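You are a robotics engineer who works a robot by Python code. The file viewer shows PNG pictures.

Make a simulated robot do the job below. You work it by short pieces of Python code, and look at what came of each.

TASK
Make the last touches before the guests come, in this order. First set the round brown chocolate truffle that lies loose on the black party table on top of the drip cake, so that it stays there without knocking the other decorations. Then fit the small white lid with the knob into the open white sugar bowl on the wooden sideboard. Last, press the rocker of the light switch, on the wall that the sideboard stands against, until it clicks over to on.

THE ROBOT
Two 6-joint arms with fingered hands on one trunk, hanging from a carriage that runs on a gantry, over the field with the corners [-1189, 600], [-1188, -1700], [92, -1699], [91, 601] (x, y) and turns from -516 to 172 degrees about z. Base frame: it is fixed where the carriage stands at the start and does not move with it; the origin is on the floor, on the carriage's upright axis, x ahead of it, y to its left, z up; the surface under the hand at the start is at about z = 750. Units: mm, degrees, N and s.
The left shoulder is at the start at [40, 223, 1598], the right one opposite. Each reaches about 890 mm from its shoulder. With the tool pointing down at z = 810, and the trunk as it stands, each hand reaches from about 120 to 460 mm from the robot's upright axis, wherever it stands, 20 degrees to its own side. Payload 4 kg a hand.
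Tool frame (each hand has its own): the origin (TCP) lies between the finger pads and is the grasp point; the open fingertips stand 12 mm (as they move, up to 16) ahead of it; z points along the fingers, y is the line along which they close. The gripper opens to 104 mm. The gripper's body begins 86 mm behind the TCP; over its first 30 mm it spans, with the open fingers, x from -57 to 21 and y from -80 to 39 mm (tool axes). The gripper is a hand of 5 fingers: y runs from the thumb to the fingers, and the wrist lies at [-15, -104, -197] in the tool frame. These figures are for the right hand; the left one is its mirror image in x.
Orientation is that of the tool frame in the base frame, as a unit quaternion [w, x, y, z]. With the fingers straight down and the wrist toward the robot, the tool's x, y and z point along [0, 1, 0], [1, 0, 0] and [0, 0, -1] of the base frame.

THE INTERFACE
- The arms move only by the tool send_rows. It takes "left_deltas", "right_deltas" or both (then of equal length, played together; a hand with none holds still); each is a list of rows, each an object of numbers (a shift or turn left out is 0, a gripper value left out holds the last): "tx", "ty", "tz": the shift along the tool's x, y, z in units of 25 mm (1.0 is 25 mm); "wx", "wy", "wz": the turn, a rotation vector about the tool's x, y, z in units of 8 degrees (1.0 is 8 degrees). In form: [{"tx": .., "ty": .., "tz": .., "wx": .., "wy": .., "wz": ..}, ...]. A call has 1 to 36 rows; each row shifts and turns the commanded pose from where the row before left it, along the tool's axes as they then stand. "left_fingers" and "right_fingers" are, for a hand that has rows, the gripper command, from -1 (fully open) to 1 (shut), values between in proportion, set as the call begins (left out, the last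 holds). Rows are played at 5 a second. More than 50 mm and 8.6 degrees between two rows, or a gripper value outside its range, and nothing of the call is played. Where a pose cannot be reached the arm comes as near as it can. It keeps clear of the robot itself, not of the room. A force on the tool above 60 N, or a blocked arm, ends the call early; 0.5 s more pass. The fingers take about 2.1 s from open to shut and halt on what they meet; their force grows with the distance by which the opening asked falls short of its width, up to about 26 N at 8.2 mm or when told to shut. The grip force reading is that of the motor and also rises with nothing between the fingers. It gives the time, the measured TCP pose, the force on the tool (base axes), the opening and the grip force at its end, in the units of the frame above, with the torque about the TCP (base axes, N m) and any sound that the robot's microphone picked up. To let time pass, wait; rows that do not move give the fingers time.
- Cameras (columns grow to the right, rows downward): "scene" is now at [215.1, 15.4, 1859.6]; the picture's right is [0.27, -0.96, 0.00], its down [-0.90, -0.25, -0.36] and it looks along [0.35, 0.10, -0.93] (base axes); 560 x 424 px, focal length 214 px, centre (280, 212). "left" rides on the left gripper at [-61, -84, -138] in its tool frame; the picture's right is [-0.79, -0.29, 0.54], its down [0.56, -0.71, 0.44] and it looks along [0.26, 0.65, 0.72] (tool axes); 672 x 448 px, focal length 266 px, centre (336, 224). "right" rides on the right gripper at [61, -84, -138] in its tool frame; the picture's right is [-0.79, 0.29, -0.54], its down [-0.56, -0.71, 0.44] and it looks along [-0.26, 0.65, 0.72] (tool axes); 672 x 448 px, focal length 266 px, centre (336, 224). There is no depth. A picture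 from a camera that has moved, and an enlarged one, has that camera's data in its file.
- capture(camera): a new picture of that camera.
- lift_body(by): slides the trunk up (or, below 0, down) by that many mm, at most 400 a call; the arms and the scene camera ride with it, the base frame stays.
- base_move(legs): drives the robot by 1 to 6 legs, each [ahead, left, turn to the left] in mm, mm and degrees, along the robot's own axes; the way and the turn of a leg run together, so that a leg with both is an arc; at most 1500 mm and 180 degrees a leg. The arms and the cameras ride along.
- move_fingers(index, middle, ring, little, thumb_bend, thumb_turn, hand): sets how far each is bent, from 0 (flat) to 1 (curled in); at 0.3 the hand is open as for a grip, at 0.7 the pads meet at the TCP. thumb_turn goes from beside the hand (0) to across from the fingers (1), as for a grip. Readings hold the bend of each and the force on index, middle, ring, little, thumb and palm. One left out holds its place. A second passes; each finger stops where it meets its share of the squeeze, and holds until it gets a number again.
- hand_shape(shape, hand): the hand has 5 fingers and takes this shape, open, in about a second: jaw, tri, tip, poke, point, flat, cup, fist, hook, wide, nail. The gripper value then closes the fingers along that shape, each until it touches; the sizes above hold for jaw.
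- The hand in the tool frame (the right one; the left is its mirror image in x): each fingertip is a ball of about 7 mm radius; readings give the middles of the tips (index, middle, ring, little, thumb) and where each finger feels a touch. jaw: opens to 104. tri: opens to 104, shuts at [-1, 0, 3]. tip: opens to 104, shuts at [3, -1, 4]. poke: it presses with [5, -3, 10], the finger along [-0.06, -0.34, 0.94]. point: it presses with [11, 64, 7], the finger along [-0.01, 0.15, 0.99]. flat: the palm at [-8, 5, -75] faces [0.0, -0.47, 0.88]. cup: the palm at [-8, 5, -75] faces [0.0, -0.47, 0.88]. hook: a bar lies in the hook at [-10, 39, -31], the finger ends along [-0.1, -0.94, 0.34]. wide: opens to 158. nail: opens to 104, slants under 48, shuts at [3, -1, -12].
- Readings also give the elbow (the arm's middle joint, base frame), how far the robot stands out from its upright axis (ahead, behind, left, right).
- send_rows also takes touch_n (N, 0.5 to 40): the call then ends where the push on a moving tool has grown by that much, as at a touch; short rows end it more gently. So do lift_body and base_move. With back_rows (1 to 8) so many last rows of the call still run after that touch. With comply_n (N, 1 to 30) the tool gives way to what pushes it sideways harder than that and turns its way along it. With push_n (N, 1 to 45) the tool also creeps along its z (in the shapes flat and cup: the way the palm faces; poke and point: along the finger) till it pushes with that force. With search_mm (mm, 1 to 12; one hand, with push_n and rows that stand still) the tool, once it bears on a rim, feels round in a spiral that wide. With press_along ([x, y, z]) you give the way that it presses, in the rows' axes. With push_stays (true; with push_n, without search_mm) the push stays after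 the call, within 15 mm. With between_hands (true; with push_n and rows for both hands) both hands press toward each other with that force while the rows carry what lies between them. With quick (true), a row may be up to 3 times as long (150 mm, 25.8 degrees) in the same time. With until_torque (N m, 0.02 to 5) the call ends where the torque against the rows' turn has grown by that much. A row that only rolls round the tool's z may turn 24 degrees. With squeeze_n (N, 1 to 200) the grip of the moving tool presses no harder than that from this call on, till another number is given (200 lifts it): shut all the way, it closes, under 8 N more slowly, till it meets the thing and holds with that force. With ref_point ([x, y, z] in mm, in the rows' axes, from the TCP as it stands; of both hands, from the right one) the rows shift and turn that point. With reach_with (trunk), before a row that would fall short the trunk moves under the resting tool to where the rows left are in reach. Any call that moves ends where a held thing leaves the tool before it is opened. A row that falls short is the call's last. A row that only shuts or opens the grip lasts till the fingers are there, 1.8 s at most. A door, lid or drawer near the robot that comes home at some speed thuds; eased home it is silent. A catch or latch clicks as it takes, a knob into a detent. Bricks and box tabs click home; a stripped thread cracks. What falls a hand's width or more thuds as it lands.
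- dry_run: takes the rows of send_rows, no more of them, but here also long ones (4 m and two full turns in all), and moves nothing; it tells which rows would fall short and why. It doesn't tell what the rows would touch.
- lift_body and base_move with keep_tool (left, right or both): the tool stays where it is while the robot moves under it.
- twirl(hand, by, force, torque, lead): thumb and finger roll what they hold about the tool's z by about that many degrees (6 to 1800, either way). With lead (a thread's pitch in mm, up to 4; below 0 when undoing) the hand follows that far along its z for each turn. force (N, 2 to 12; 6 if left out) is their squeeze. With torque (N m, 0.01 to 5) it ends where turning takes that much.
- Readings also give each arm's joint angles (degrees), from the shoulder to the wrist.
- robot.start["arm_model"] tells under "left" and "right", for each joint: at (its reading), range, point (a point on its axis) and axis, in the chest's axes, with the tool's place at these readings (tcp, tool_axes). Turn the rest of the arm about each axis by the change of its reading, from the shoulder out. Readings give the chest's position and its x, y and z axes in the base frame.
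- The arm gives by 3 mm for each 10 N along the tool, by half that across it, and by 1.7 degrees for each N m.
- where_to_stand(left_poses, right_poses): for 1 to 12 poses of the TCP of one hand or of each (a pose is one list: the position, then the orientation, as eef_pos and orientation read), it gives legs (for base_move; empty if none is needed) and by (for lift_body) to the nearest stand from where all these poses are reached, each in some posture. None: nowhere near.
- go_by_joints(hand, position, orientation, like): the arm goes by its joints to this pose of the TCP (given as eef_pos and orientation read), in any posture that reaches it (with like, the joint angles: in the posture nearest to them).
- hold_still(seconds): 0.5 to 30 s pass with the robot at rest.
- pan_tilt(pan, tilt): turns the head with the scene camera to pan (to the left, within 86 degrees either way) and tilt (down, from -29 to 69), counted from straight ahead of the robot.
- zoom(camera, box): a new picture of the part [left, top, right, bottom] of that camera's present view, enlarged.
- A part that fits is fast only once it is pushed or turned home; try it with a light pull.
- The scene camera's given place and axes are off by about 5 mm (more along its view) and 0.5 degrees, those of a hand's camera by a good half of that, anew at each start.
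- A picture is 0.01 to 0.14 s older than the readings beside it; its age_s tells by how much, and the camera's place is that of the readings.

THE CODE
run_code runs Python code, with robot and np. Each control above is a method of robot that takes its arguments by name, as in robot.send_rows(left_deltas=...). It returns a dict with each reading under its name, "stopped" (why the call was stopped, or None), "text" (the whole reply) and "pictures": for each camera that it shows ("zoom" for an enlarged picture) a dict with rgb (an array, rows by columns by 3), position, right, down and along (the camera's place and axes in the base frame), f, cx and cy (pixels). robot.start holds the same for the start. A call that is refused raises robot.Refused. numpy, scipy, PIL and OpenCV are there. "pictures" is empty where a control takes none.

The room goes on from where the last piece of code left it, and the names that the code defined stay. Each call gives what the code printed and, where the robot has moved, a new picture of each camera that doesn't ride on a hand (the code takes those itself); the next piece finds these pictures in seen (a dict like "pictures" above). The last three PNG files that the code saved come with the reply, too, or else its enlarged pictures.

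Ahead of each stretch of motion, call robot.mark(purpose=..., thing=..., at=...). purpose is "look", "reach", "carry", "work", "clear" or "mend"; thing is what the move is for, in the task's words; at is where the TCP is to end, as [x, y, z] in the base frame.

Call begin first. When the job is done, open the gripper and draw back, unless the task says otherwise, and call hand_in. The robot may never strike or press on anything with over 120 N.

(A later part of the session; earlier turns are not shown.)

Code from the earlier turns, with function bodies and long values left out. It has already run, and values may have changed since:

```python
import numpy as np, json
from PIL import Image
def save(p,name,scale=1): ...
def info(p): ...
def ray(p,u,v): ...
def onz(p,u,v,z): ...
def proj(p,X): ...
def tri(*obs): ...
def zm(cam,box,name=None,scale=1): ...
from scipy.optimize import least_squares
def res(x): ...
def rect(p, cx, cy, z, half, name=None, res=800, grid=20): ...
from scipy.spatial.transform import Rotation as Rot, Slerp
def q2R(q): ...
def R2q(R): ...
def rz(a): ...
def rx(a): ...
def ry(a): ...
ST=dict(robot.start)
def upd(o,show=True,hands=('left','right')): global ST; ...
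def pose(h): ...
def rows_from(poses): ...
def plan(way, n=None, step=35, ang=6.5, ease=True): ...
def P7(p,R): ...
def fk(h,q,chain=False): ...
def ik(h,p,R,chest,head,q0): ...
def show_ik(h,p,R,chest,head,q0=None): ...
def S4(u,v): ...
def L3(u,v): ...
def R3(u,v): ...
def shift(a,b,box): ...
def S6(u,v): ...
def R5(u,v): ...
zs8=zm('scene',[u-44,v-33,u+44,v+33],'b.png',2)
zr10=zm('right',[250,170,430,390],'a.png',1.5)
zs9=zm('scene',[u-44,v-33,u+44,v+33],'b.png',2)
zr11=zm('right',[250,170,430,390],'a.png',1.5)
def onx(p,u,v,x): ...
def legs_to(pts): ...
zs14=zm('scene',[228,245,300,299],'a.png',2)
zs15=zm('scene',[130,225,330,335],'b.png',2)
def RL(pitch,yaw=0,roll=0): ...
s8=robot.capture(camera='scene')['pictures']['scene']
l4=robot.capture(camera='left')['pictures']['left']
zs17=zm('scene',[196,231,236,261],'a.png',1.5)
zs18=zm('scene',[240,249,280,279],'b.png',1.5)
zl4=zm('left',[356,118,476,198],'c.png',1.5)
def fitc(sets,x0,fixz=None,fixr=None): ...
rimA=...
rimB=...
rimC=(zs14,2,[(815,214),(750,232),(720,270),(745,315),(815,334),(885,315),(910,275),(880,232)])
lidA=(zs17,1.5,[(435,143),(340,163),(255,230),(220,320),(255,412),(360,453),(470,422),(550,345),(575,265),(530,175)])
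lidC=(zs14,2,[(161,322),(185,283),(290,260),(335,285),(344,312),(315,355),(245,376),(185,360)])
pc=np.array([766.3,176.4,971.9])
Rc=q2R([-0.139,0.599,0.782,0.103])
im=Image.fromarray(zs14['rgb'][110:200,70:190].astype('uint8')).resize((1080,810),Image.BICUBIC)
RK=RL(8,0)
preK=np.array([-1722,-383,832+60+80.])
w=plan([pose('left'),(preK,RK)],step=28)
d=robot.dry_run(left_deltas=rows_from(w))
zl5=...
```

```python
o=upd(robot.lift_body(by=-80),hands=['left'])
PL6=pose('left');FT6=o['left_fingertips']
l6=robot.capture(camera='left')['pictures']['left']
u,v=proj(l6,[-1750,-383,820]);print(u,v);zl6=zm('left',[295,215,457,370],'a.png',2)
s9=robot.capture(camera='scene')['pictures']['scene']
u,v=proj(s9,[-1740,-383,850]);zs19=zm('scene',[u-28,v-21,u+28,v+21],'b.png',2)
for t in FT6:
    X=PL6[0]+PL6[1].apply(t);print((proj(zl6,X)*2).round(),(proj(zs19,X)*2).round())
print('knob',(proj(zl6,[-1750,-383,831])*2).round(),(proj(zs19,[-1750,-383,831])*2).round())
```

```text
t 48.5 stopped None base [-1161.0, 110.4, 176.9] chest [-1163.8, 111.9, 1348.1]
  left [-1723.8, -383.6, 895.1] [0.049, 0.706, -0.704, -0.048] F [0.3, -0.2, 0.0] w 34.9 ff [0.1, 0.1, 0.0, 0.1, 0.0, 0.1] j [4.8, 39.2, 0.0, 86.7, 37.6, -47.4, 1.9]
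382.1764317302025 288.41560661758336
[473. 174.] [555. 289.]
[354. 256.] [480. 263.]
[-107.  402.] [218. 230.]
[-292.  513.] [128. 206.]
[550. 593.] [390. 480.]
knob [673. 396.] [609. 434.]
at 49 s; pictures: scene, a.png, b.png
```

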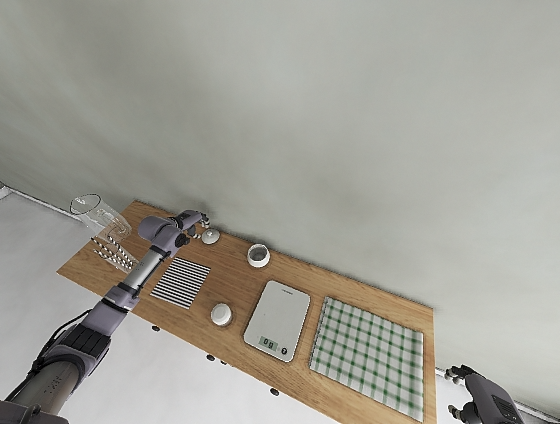

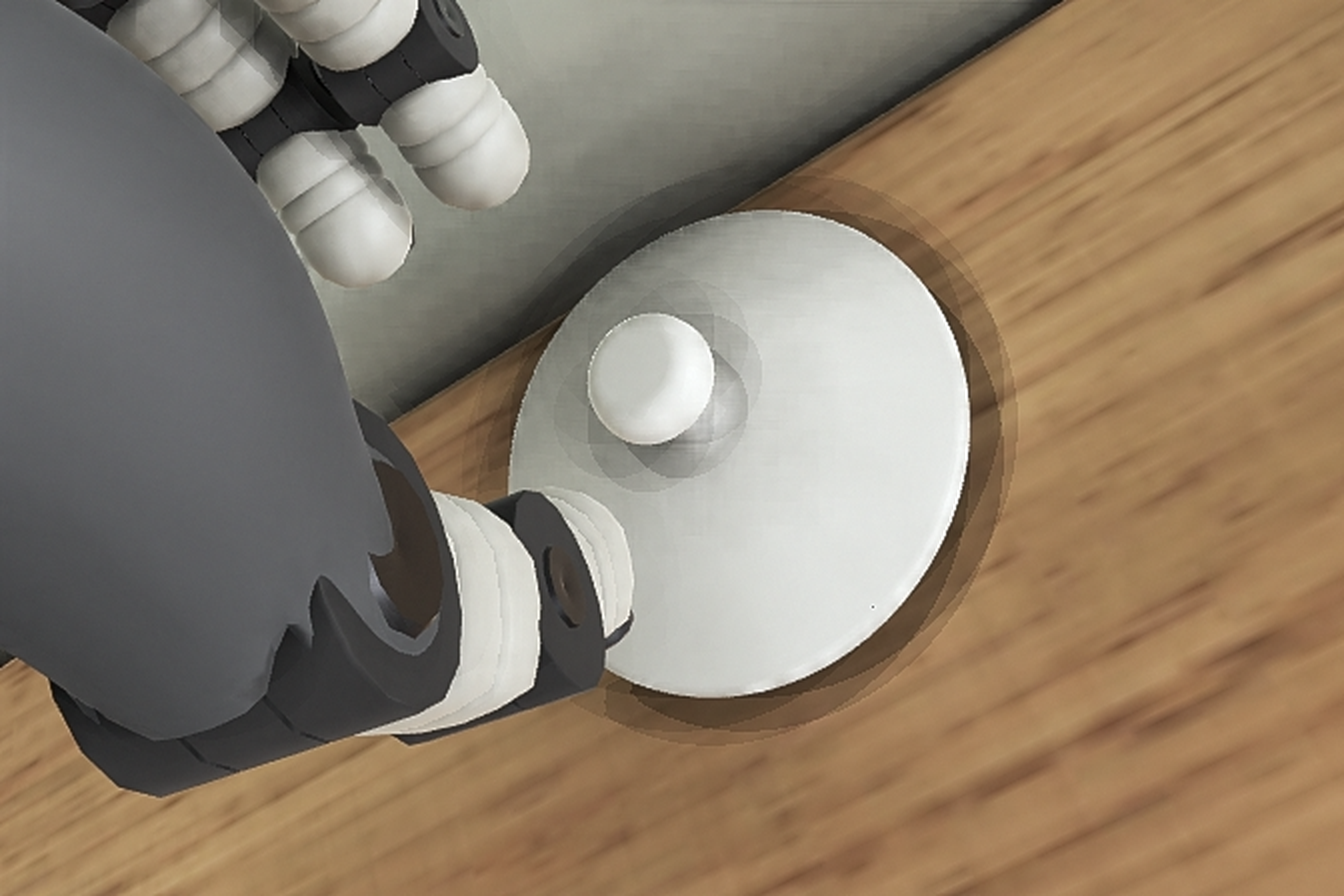

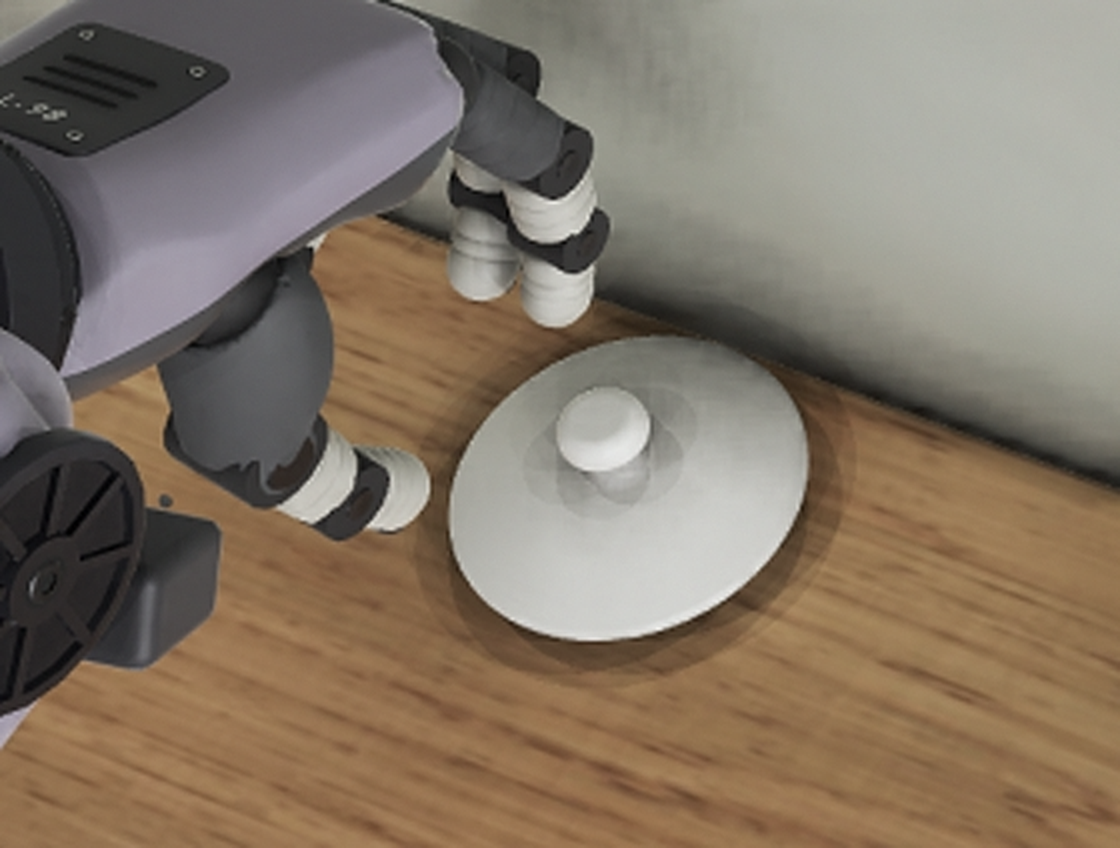

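```python
def corL(p):
    q=dict(p);q['position']=np.array(p['position'])+2.7*np.array(p['down'])-0.3*np.array(p['right']);return q
def corS(p):
    q=dict(p);q['position']=np.array(p['position'])-0.8*np.array(p['down'])-0.4*np.array(p['right']);return q
kn=[(corL(zl5),451/1.5,296/1.5),(corL(zl6),651/2,379/2),(corS(zs19),603/2,429/2),(corS(zs17),374/1.5,245/1.5)]
print('hand only',tri(*kn[:2]),'all',tri(*kn),'+far',tri(*kn,(zs14,249/2,273/2)),tri(kn[1],kn[2]))
lidD=(corL(zl5),1.5,[(540,64),(400,100),(290,205),(246,370),(290,535),(400,645),(700,632),(800,520),(838,350),(790,200),(680,100)])
lidE=(corL(zl6),2,[(775,210),(660,238),(560,325),(511,470),(720,697),(850,655),(945,540),(970,420),(935,300),(865,235)])
lidF=(corS(zs19),2,[(675,335),(570,355),(480,425),(449,510),(490,603),(595,641),(710,610),(785,535),(808,460),(770,372)])
print('lid',fitc([lidD,lidE],[-1750,-383,807,40]),fitc([lidD,lidE,lidF],[-1750,-383,807,40]))
print('rim',fitc([(corS(rimA[0]),)+rimA[1:],(corL(rimB[0]),)+rimB[1:]],[-1716,-129,860,40]))
print('edge',[onz(corL(zl6),u/2,v/2,799).round(1) for u,v in ((395,420),(1065,0))])
```

```text
hand only (array([-1746. ,  -383.7,   839.4]), [0.1, 0.1]) all (array([-1751.2,  -385.9,   830.7]), [0.8, 0.9, 0.2, 0.7]) +far (array([-1750.9,  -384.8,   830.9]), [1.3, 1.8, 1.1, 0.2, 4.0]) (array([-1751.5,  -386.1,   831.2]), [0.3, 0.3])
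lid (array([-1746.7,  -384.1,   817.3,    38.3]), np.float64(0.5)) (array([-1751.2,  -386. ,   808.8,    39.7]), np.float64(1.65))
rim (array([-1729.8,  -136.5,   865.6,    38.9]), np.float64(1.79))
edge [array([-1797.1,  -448.9,   799. ]), array([-1796.2,  -304.1,   799. ])]
at 49 s; pictures: none, as the robot has not moved
```

```python
GK=np.array([-1750.4,-385.2,832.5])
w=plan([pose('left'),(np.array([-1746,-385,864.]),RK),(GK,RK)],step=12)
o=upd(robot.send_rows(left_deltas=rows_from(w)),hands=['left'])
PL7=pose('left')
zl7=zm('left',[260,200,420,350],'a.png',2)
u,v=proj(s9,[-1740,-383,850]);zs20=zm('scene',[u-28,v-21,u+28,v+21],'b.png',2)
```

```text
t 50.8 stopped None base [-1160.9, 110.4, 176.9] chest [-1161.3, 111.0, 1348.5]
  left [-1748.2, -386.3, 829.4] [-0.053, -0.704, 0.707, 0.053] F [8.2, 0.0, 3.9] w 33.8 ff [0.0, 8.5, 0.0, 0.1, 0.1, 0.1] j [13.3, 31.7, 0.0, 68.9, 39.5, -40.2, -12.1]
at 51 s; pictures: scene, a.png, b.png
```

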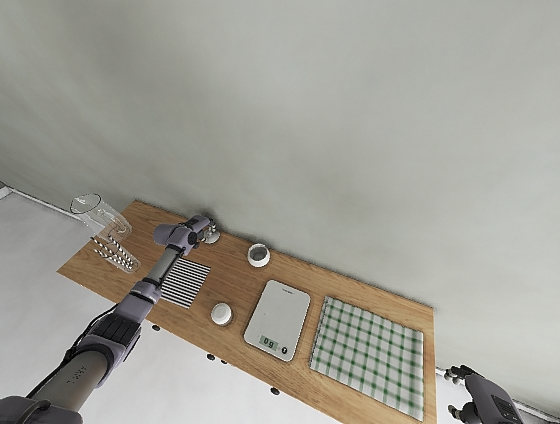

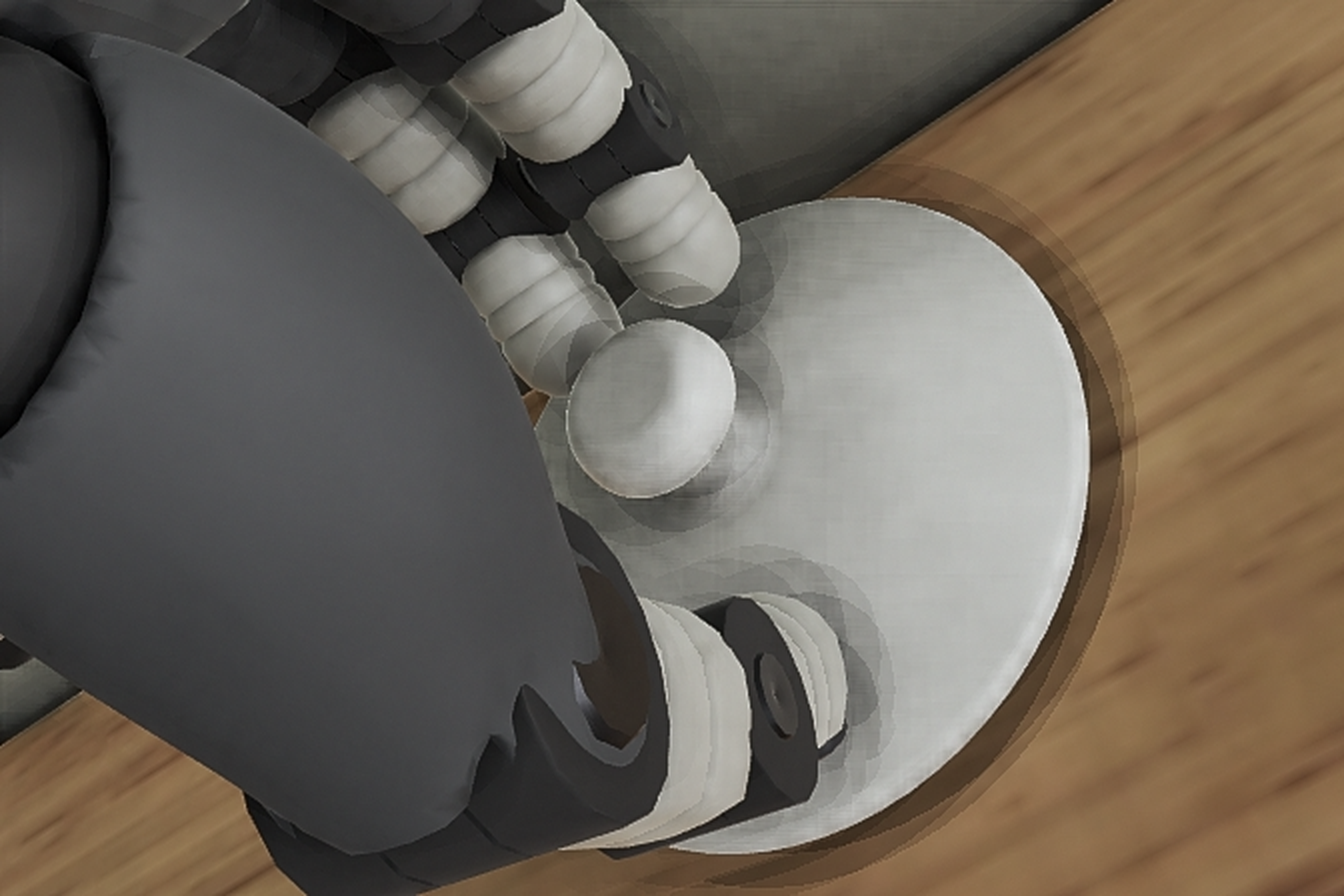

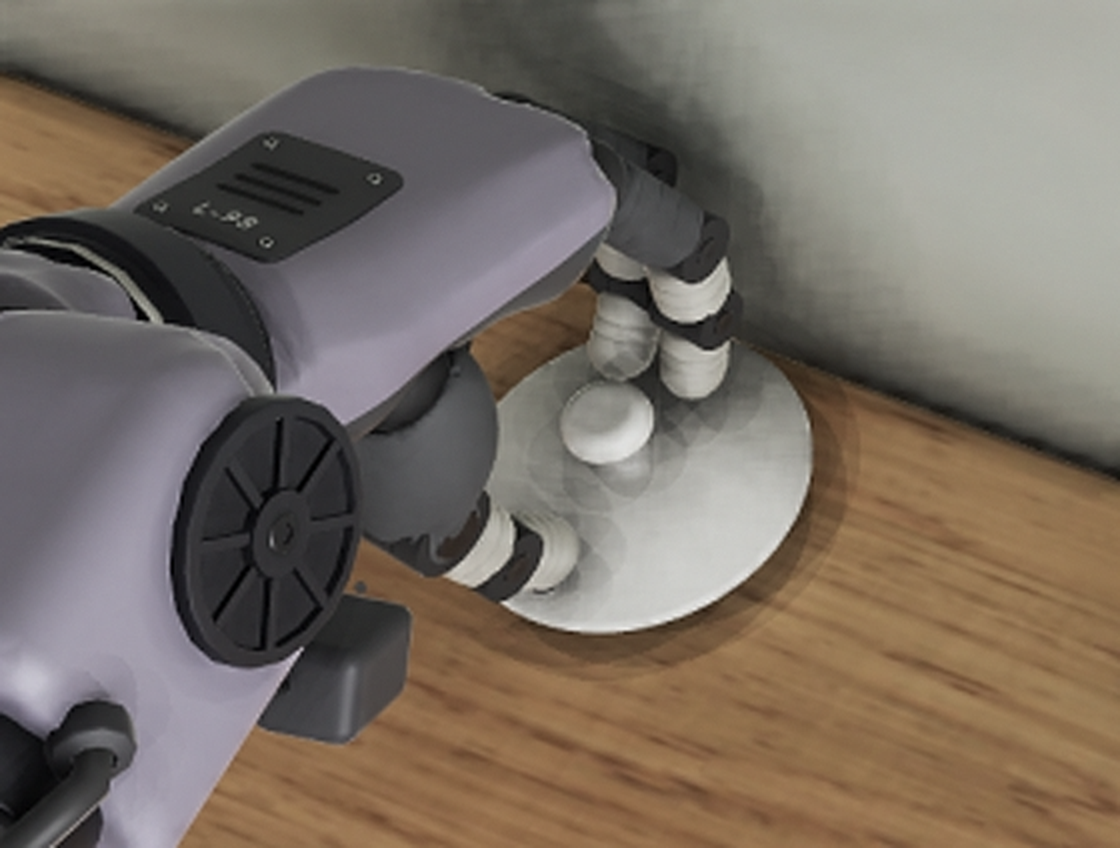

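```python
print(ST.get('left_touch'),ST['left_fingertips'],ST['left_ft_torque'])
p,R=pose('left')
print([ (p+R.apply(t)).round(1) for t in ST['left_fingertips']], [(p+R.apply(t)).round(1) for t in ST['left_touch'] if t])
k7=[(corL(zl7),651/2,408/2),(corS(zs20),607/2,422/2)]
print(tri(*k7),tri(kn[0],kn[1],k7[0]),tri(*kn,*k7))
X,_=tri(*k7);print(R.inv().apply(X-p))
for t in ST['left_fingertips']:
    X=p+R.apply(t);print((proj(corL(zl7),X)*2).round(),(proj(corS(zs20),X)*2).round())
```

```text
[None, [10.3, 57.0, -32.0], None, None, None] [[-8.1, 23.8, 4.2], [9.4, 23.3, 3.9], [26.3, -6.7, -54.7], [42.1, -10.1, -60.5], [0.3, -25.8, 3.1]] [-0.01, 0.43, 0.06]
[array([-1772.3,  -378.1,   828.8]), array([-1771.9,  -395.6,   829. ]), array([-1733.5,  -412.6,   882.5]), array([-1729.4,  -428.5,   887.7]), array([-1723.2,  -386.7,   822.5])] [array([-1799.8,  -396.4,   869.6])]
(array([-1751.6,  -386.1,   829.7]), [0.3, 0.3]) (array([-1750.8,  -385.9,   830.9]), [0.6, 1.0, 0.6]) (array([-1751.5,  -386.1,   830.1]), [0.8, 1.0, 0.3, 0.6, 0.4, 0.1])
[-0.18552628  3.4074753   0.21140495]
[670. 241.] [692. 363.]
[554. 323.] [623. 340.]
[ 75. 463.] [387. 316.]
[-114.  575.] [304. 294.]
[748. 664.] [541. 543.]
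at 51 s; pictures: none, as the robot has not moved
```

```python
p,R=pose('left')
rows=rows_from([(p,R),(p+np.array([0.8,0,2.5]),R)])+[{}]
o=upd(robot.send_rows(left_deltas=rows,left_fingers=1,squeeze_n=8),hands=['left'])
print(o.get('left_touch'),o['left_fingertips'],o['left_gripper_force'],o.get('left_mean force'))
zl8=zm('left',[260,200,420,350],'a.png',2)
zs21=zm('scene',[u-28,v-21,u+28,v+21],'b.png',2)
```

```text
t 52.4 stopped None base [-1160.9, 110.4, 176.9] chest [-1162.9, 110.8, 1348.4]
  left [-1748.7, -385.4, 834.0] [-0.048, -0.704, 0.707, 0.049] F [-0.3, -0.2, 0.3] w 13.6 ff [4.2, 3.2, 0.0, 0.1, 7.0, 0.0] j [13.5, 31.9, 0.0, 69.3, 39.4, -41.3, -11.8]
[[-4.2, 7.1, 4.2], [6.7, 7.2, 2.9], None, None, [-0.2, -11.3, 3.3]] [[-6.0, 11.3, 4.0], [9.6, 11.5, 2.5], [25.7, -6.7, -59.9], [41.7, -9.8, -65.7], [0.3, -16.5, 1.1]] 7.6 None
at 52 s; pictures: scene, a.png, b.png
```

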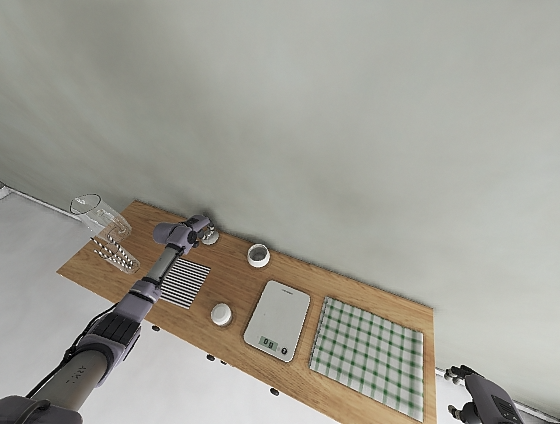

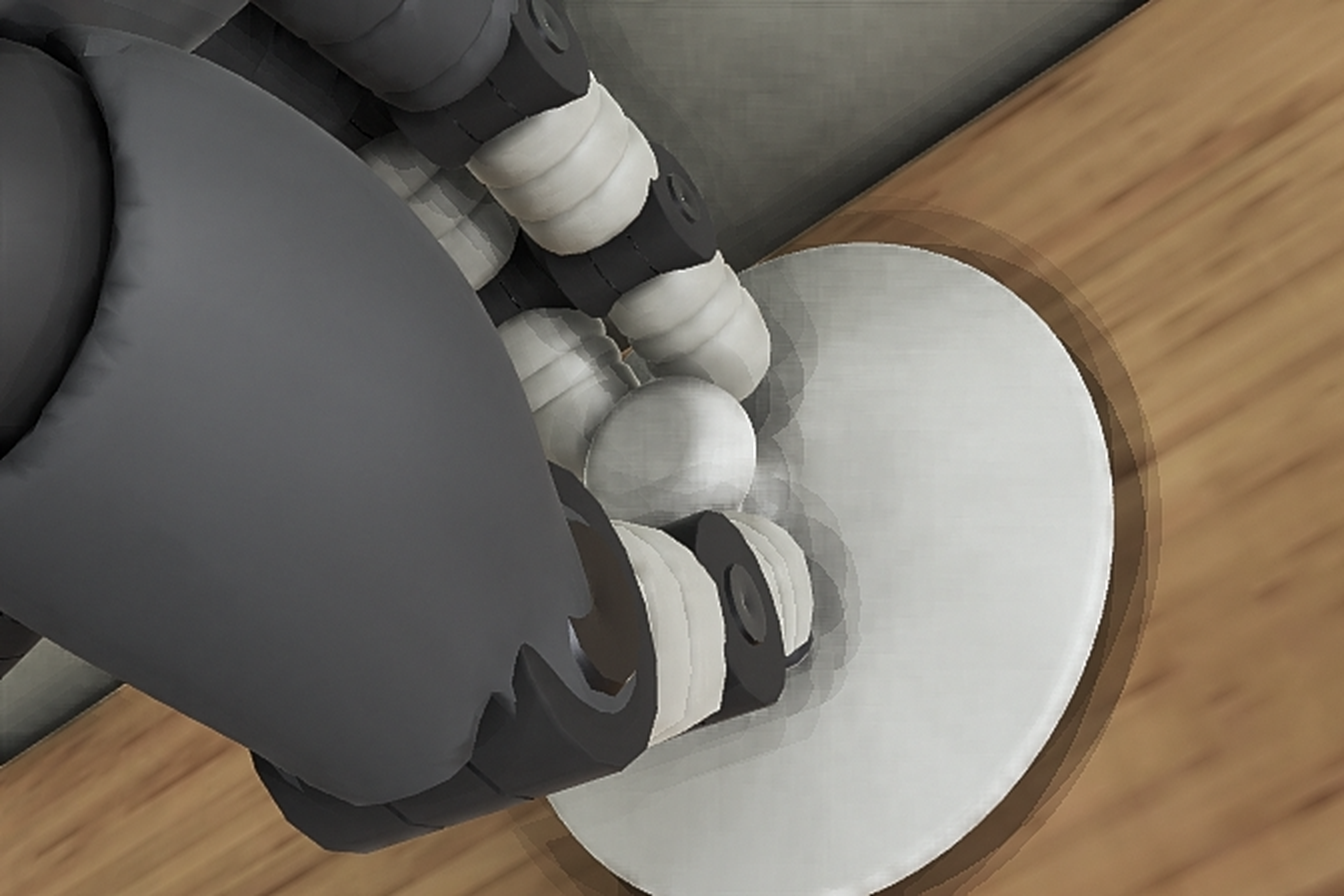

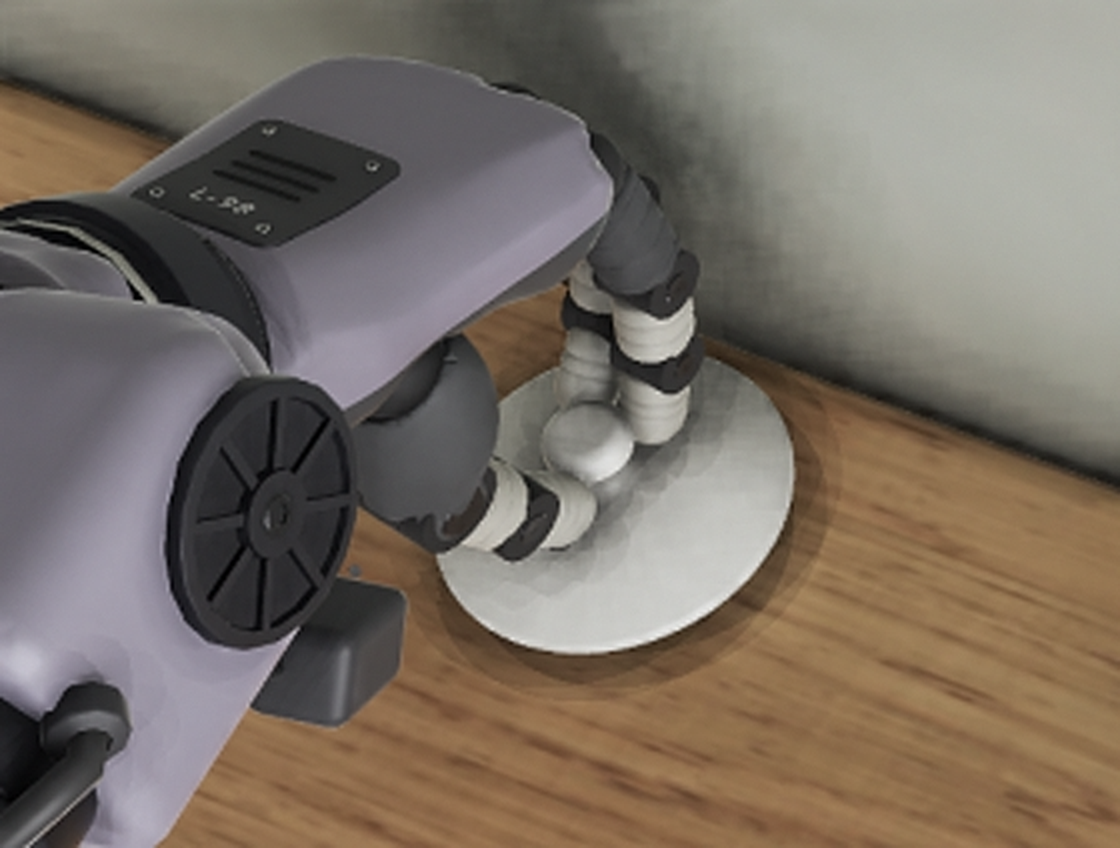

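```python
p,R=pose('left');PL8=(p,R)
robot.mark(purpose='carry',thing='small white lid with the knob',at=[-1732,-135.7,892])
w=plan([(p,R),(p+np.array([4,2,35.]),R),(np.array([-1734,-300,922.]),RK),(np.array([-1732,-190,930.]),RK),(np.array([-1732,-135.7,922.]),RK)],step=24)
d=robot.dry_run(left_deltas=rows_from(w));print(len(w),d['text'][:200])
if 'every row is in reach' in d['text']:
    o=upd(robot.send_rows(left_deltas=rows_from(w)),hands=['left'])
    print(o.get('left_touch'),o['left_fingertips'])
    PL9=pose('left')
    zl9=zm('left',[260,200,420,350],'c.png',1)
    zl10=zm('left',[280,215,490,385],'a.png',2)
    s10=robot.capture(camera='scene')['pictures']['scene']
    u,v=proj(s10,[-1730,-136,885]);zs22=zm('scene',[u-28,v-21,u+28,v+21],'b.png',2)
```

```text
17 every row is in reach
left fingertips at the last pose, as now bent (base frame): [[-1744.0, -129.0, 919.0], [-1744.0, -145.0, 920.0], [-1717.0, -161.0, 980.0], [-1713.0, -177.0, 985.0], [-1716.0, -13
t 56.8 stopped None base [-1161.0, 110.4, 176.9] chest [-1162.8, 110.8, 1348.4]
  left [-1733.5, -133.0, 921.2] [0.048, 0.706, -0.704, -0.05] F [0.5, 0.9, -0.8] w 11.1 ff [4.3, 3.7, 0.0, 0.1, 7.5, 0.0] j [9.3, -0.1, 0.0, 102.4, -2.7, -66.8, 3.5]
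[[-3.4, 6.7, 4.4], [7.2, 7.7, 2.6], None, None, [-0.4, -11.5, 4.2]] [[-6.0, 11.3, 4.0], [9.6, 11.5, 2.5], [26.7, -4.7, -65.9], [42.8, -8.4, -70.4], [-0.3, -16.3, 2.9]]
at 57 s; pictures: scene, c.png, a.png, b.png
```

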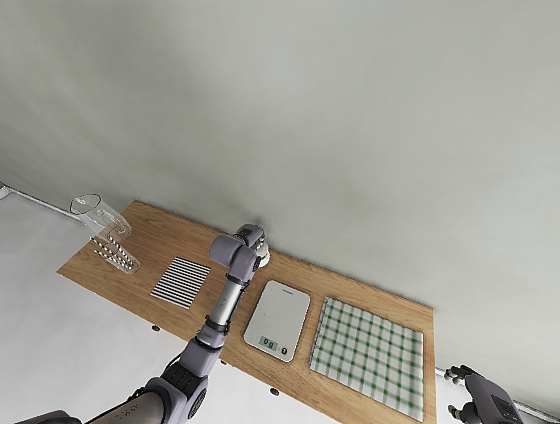

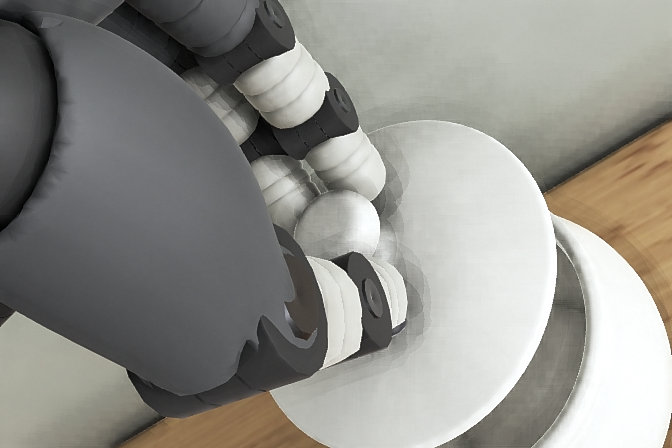

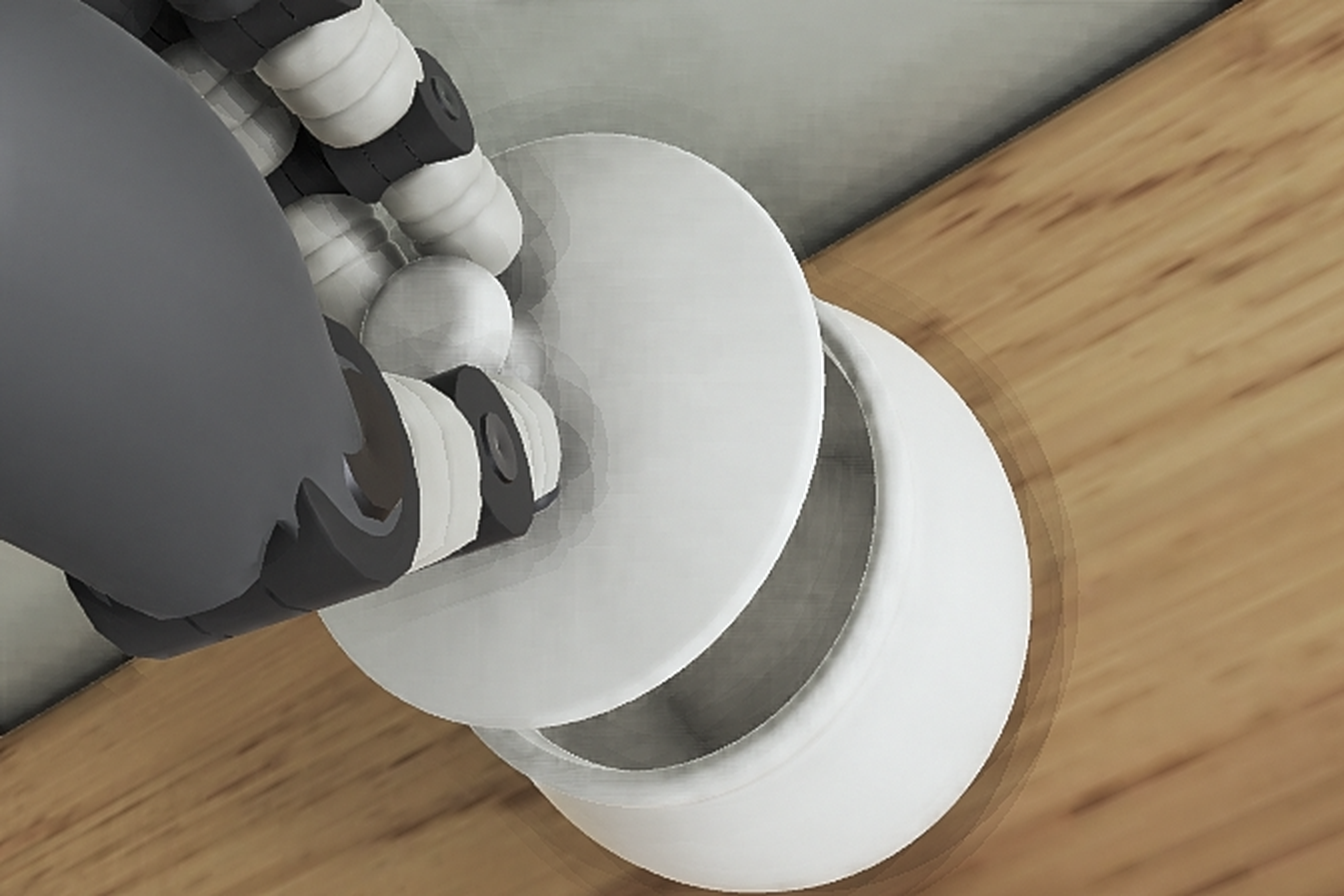

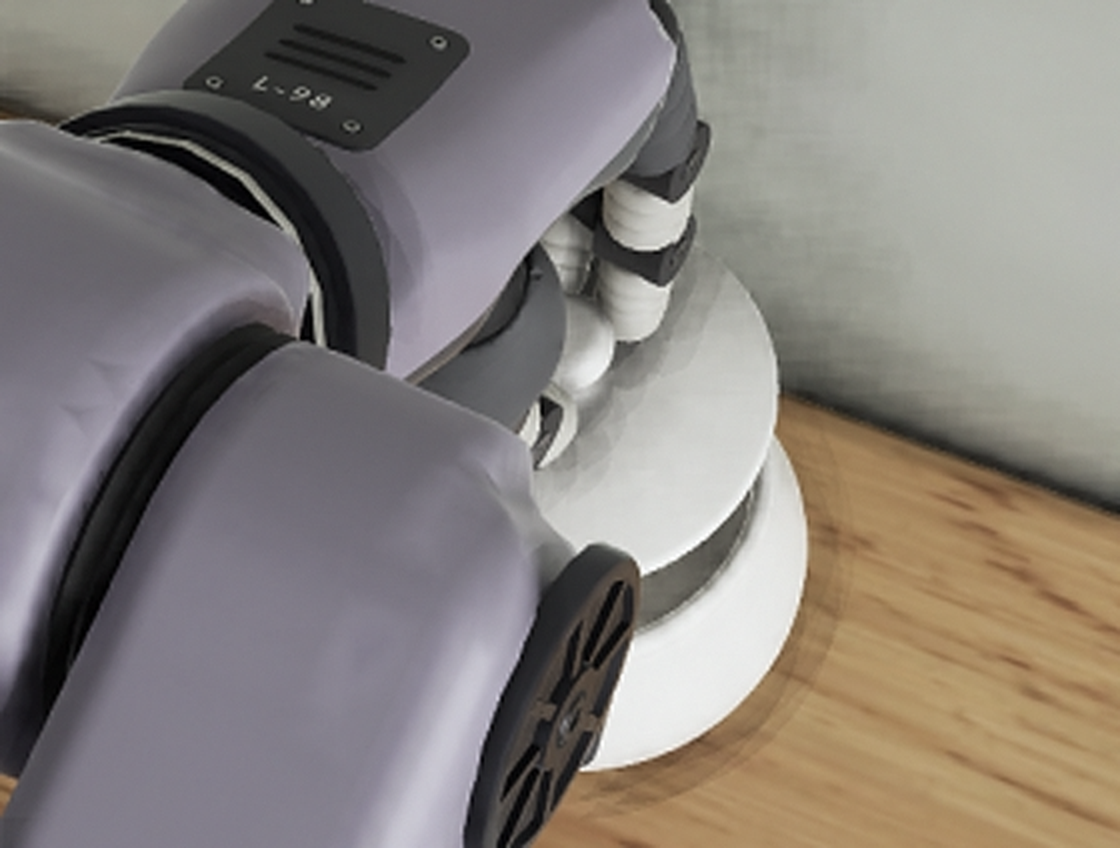

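```python
lidG=(corL(zl10),2,[(500,150),(600,133),(700,160),(780,233),(818,320),(824,400),(805,500),(755,595),(680,672),(600,714),(520,728),(430,712),(360,668),(322,615)])
lidH=(corS(zs22),2,[(725,268),(765,320),(779,390),(768,455),(735,512),(690,550),(645,575)])
print('lid hand r fixed',fitc([lidG],[-1730,-135,895,40],fixr=39.7),'both',fitc([lidG,lidH],[-1730,-135,895,40]))
inA=(corS(zs18),1.5,[(242,300),(252,355),(295,405),(380,433),(470,416),(545,365),(580,295),(578,240)])
inB=(corL(zl4),1.5,[(290,437),(375,458),(470,440),(570,388),(640,315),(675,240),(678,195)])
inC=(corL(zl10),2,[(845,378),(870,435),(877,500),(865,575),(830,655),(775,717),(710,757),(635,770),(575,755)])
inD=(corS(zs22),2,[(755,490),(745,535),(715,580),(675,610),(640,629)])
print('inner',fitc([inA,inB,inC,inD],[-1730,-135,865,34]))
print('inner hand',fitc([inB,inC],[-1730,-135,865,34]),'near pair',fitc([inC,inD],[-1730,-135,865,34]), 'scene',fitc([inA,inC],[-1730,-135,865,34]))
for zz in (862,865,868): print(zz,fitc([inC],[-1730,-135,865,34],fixz=zz),fitc([inA],[-1730,-135,865,34],fixz=zz),fitc([inD],[-1730,-135,865,34],fixz=zz,fixr=34))
# lid tilt
def fit3(pic,sc,pts,r_):
    def res(x):
        n=Rot.from_rotvec([x[3],x[4],0]).apply([0,0,1]);out=[]
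        for u,v in pts:
            o_,d_=ray(pic,u/sc,v/sc);P=o_+d_*((x[:3]-o_)@n)/(d_@n);out.append(np.linalg.norm(P-x[:3])-r_)
        return out
    o=least_squares(res,[-1730,-135,895,0,0],x_scale=[1,1,1,.02,.02]);return o.x[:3].round(1),np.degrees(o.x[3:]).round(1),np.abs(o.fun).max().round(2)
print(fit3(*lidG,39.7),fit3(*lidE,39.7),fit3(*lidD,39.7))
```

```text
lid hand r fixed (array([-1732.1,  -134.2,   896.5,    40. ]), np.float64(1.54)) both (array([-1732. ,  -133.8,   896.4,    39.8]), np.float64(1.61))
inner (array([-1730.9,  -136.1,   864.6,    35.5]), np.float64(1.6))
inner hand (array([-1730.6,  -136.8,   865. ,    35.2]), np.float64(0.77)) near pair (array([-1744.1,  -145.2,   837.1,    39. ]), np.float64(0.69)) scene (array([-1731.6,  -137.1,   860. ,    35. ]), np.float64(1.14))
862 (array([-1730.8,  -136.9, -1074.2,    34.7]), np.float64(0.28)) (array([-1730.1,  -135.9,   861.2,    34.8]), np.float64(0.84)) (array([-1731.5,  -133.9,   865. ,    34. ]), np.float64(0.31))
865 (array([-1729.1,  -135.9,   865. ,    34.1]), np.float64(0.27)) (array([-1728.9,  -135.1,   864.9,    34.7]), np.float64(0.84)) (array([-1730.2,  -133.1,   865. ,    34. ]), np.float64(0.31))
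868 (array([-1727.4,  -134.8,   865. ,    33.5]), np.float64(0.27)) (array([-1727.8,  -134.3,   864.1,    34.6]), np.float64(0.83)) (array([-1728.9,  -132.4,   865. ,    34. ]), np.float64(0.31))
(array([-1734.1,  -135.6,   893.7]), array([-2.3,  4.5]), np.float64(0.19)) (array([-1622.2,  -284.9,  1011.6]), array([-8.1, -2. ]), np.float64(0.0)) (array([-1617.8,  -284.1,  1087.1]), array([-12. ,  -2.2]), np.float64(0.0))
at 57 s; pictures: none, as the robot has not moved
```

```python
def fit3(pic,sc,pts,r_,x0):
    def res(x):
        n=Rot.from_rotvec([x[3],x[4],0]).apply([0,0,1]);out=[]
        for u,v in pts:
            o_,d_=ray(pic,u/sc,v/sc);P=o_+d_*((x[:3]+x0-o_)@n)/(d_@n);out.append(np.linalg.norm(P-x[:3]-x0)-r_)
        return out
    o=least_squares(res,[0.1,0.1,0.1,0,0],x_scale=[1,1,1,.02,.02],bounds=([-15,-15,-15,-.4,-.4],[15,15,15,.4,.4]));return (o.x[:3]+x0).round(1),np.degrees(o.x[3:]).round(1),np.abs(o.fun).max().round(2)
lid7=(corL(zl7),2,[(740,222),(860,198),(960,225),(1040,290),(1082,380),(1089,470),(1068,580),(1015,690),(935,780),(840,836),(740,854),(672,848),(537,428)])
lid8=(corL(zl8),2,[(740,271),(860,243),(960,266),(1050,335),(1100,425),(1114,520),(1096,630),(1045,735),(965,830),(870,889),(625,880),(550,798)])
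for nm,L_,x0 in (('flat',lid7,[-1751,-386,808]),('closed',lid8,[-1746,-386,808]),('hover',lidG,[-1732,-134,896]),('E',lidE,[-1751,-386,808])):
    print(nm,fit3(*L_,39.7,np.array(x0,float)),fitc([L_],list(x0)+[40],fixr=39.7))
```

```text
flat (array([-1752.2,  -386.3,   805.8]), array([-0.2,  2.3]), np.float64(0.25)) (array([-1750.4,  -385.5,   808.5,    40. ]), np.float64(0.66))
closed (array([-1748.2,  -387. ,   806. ]), array([-1.9,  1.7]), np.float64(0.29)) (array([-1747.1,  -386.4,   807.2,    40. ]), np.float64(0.68))
hover (array([-1734.1,  -135.6,   893.7]), array([-2.3,  4.5]), np.float64(0.19)) (array([-1732.1,  -134.2,   896.5,    40. ]), np.float64(1.54))
E (array([-1753.6,  -387.1,   806. ]), array([-0.8,  2.1]), np.float64(0.18)) (array([-1751.6,  -386.5,   809.4,    40. ]), np.float64(0.51))
at 57 s; pictures: none, as the robot has not moved
```

```python
p,R=pose('left')
C=np.array([-1733.4,-135.4,895.4]);dR=Rot.from_rotvec(np.radians([1.9,-2.3,0]))
C2=np.array([-1730.3,-136.6,877.5])
p2=C2+dR.apply(p-C);R2=dR*R;print(p2)
w=plan([(p,R),(p2,R2)],n=5)
o=upd(robot.send_rows(left_deltas=rows_from(w),touch_n=3),hands=['left'])
zl11=zm('left',[280,215,490,385],'a.png',2)
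zs23=zm('scene',[u-28,v-21,u+28,v+21],'b.png',2)
```

```text
[-1731.43672697  -135.05642663   903.34057339]
t 58.3 stopped None base [-1160.9, 110.4, 176.9] chest [-1162.8, 110.9, 1348.4]
  left [-1729.9, -136.7, 902.7] [0.026, 0.709, -0.703, -0.048] F [-1.0, 0.8, -0.3] w 10.6 ff [5.2, 3.3, 0.0, 0.1, 7.8, 0.0] j [9.1, 1.5, 0.0, 100.2, 0.2, -66.2, 4.6]
at 58 s; pictures: scene, a.png, b.png
```

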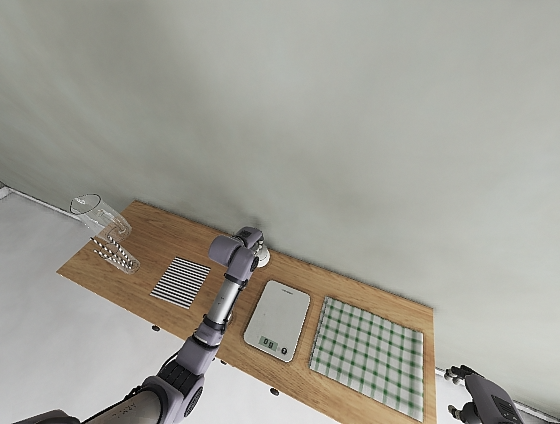

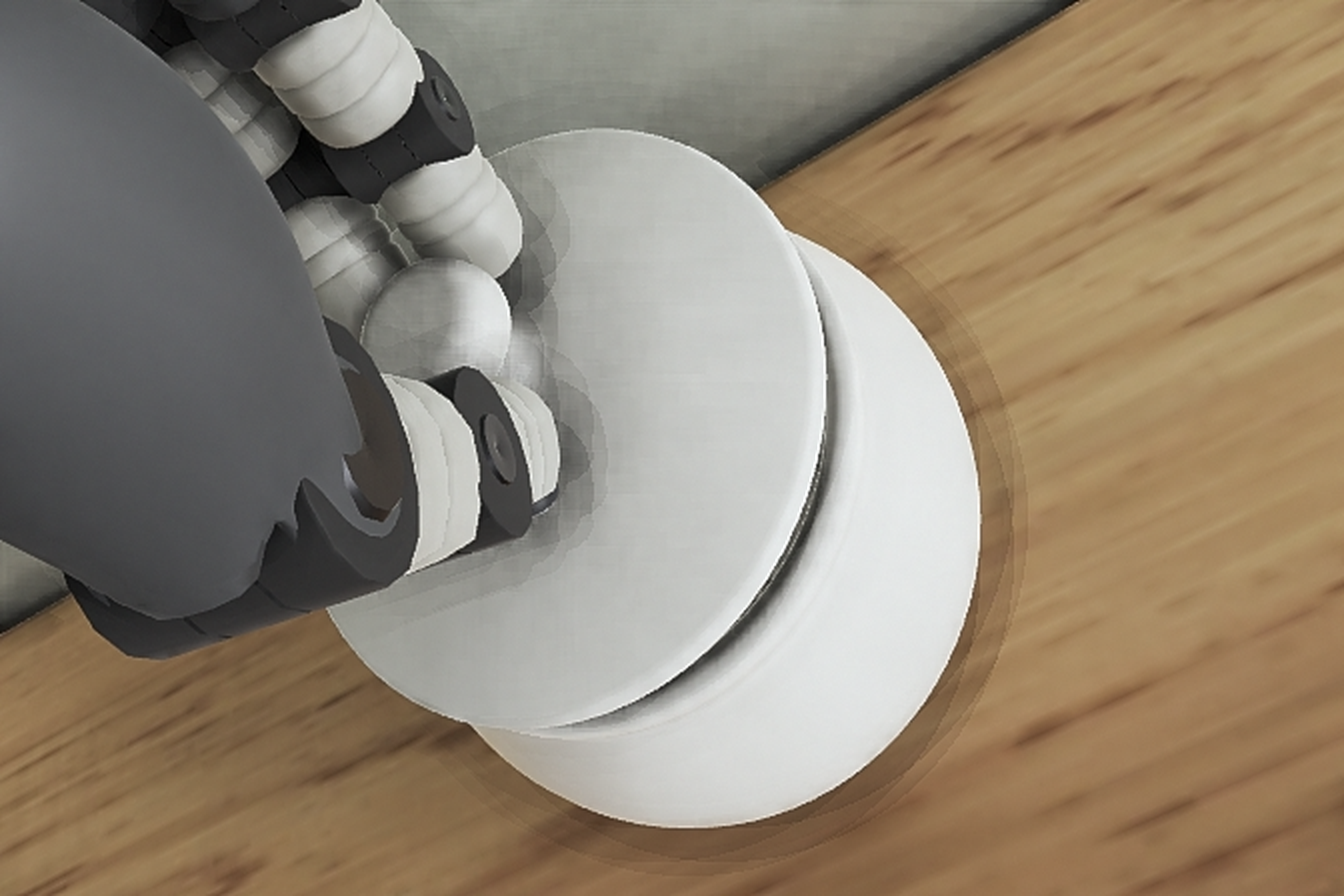

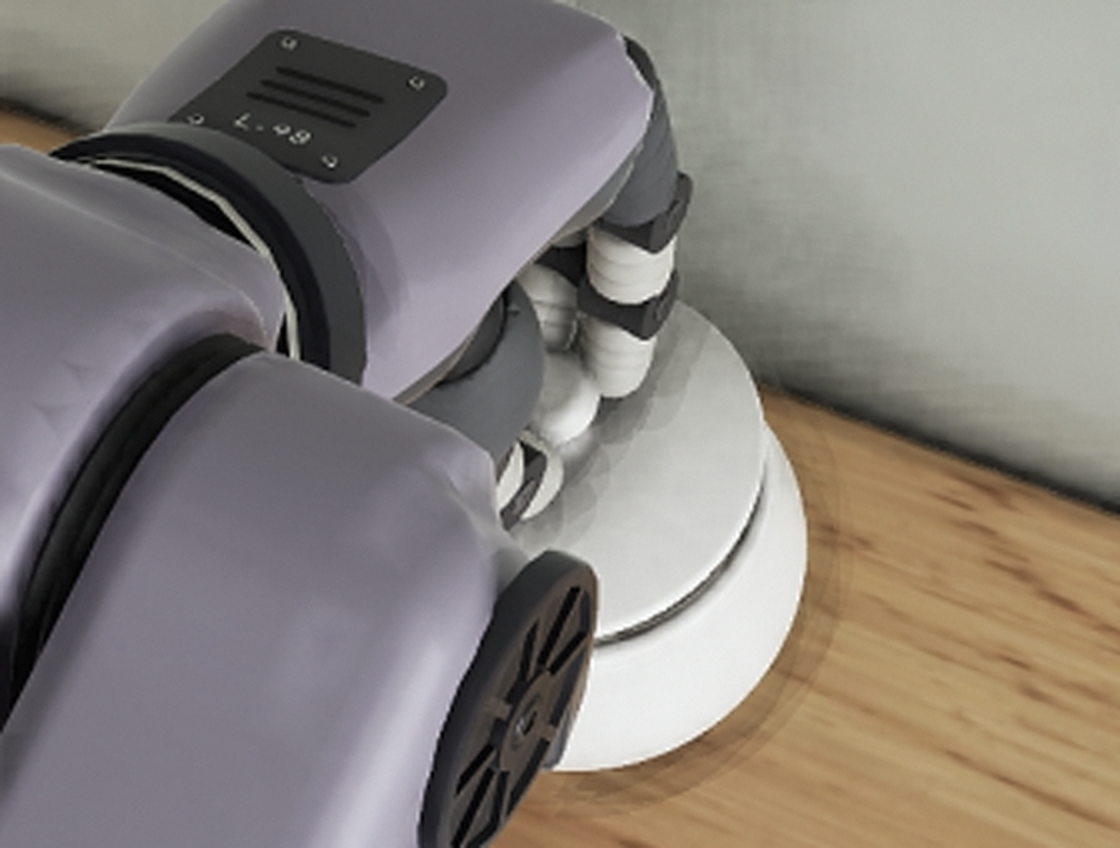

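```python
lid11=(corL(zl11),2,[(500,147),(603,128),(700,152),(780,222),(818,305),(827,400),(806,500),(755,597),(680,673),(600,714),(520,729),(430,710),(365,666),(330,611)])
print(fit3(*lid11,39.7,np.array([-1730,-136,877.])),fitc([lid11],[-1730,-136,877,40],fixr=39.7))
in11=(corL(zl11),2,[(827,440),(818,495),(797,548),(768,595),(735,632)])
print(fitc([in11],[-1730,-136,863,34.5],fixz=863,fixr=34.5),fitc([inC],[-1730,-136,863,34.5],fixz=863,fixr=34.5))
b10=(corL(zl10),2,[(870,325),(960,400),(1015,500),(1031,610),(1005,730),(940,820),(850,877),(760,891),(660,872),(580,830)])
b11=(corL(zl11),2,[(830,255),(910,325),(965,425),(980,520),(960,635),(900,730),(810,800),(690,828),(590,810),(510,762)])
def fits(pic,sc,pts,z):
    rays=[ray(pic,u/sc,v/sc) for u,v in pts]
    def res(x):
        return [np.linalg.norm(np.cross(np.array([x[0],x[1],z])-o_,d_))-x[2] for o_,d_ in rays]
    o=least_squares(res,[-1730,-136,43]);return o.x.round(1),np.abs(o.fun).max().round(2)
print(fits(*b10,838),fits(*b11,838))
```

```text
(array([-1730.3,  -139.2,   877. ]), array([1.7, 2.2]), np.float64(0.34)) (array([-1729.8,  -138.6,   878.3,    40. ]), np.float64(1.09))
(array([-1730.5,  -138.8,   863. ,    34.5]), np.float64(0.05)) (array([-1730.3,  -136.6,   863. ,    34.5]), np.float64(0.3))
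(array([-1729. ,  -136. ,    43.4]), np.float64(0.3)) (array([-1729.7,  -138.4,    43.6]), np.float64(0.49))
at 58 s; pictures: none, as the robot has not moved
```

```python
p,R=pose('left')
w=plan([(p,R),(p+np.array([-0.8,0,-3.]),R),(p+np.array([-0.8,0,-17.]),R)],n=13,ease=False)
o=upd(robot.send_rows(left_deltas=rows_from(w),touch_n=3),hands=['left'])
print(o.get('left_touch'),o['left_ft_torque'])
zl12=zm('left',[280,215,490,385],'a.png',2)
zs24=zm('scene',[u-28,v-21,u+28,v+21],'b.png',2)
```

```text
t 61.4 stopped stopped in row 13 (left hand): the force on the tool changed by as much as was asked; the commanded pose now lies on the row's line, as far along as the tool got base [-1160.9, 110.4, 176.9] chest [-1162.9, 110.8, 1348.4]
  left [-1732.0, -136.8, 890.2] [0.027, 0.709, -0.703, -0.048] F [0.8, 0.0, 0.7] w 10.4 ff [4.8, 3.5, 0.0, 0.0, 7.9, 0.1] j [8.9, 1.5, 0.0, 98.1, 0.2, -63.9, 4.6]
[[-3.9, 7.2, 4.1], [7.3, 6.0, 3.6], None, None, [0.1, -11.5, 4.0]] [0.0, 0.03, 0.0]
at 61 s; pictures: scene, a.png, b.png
```

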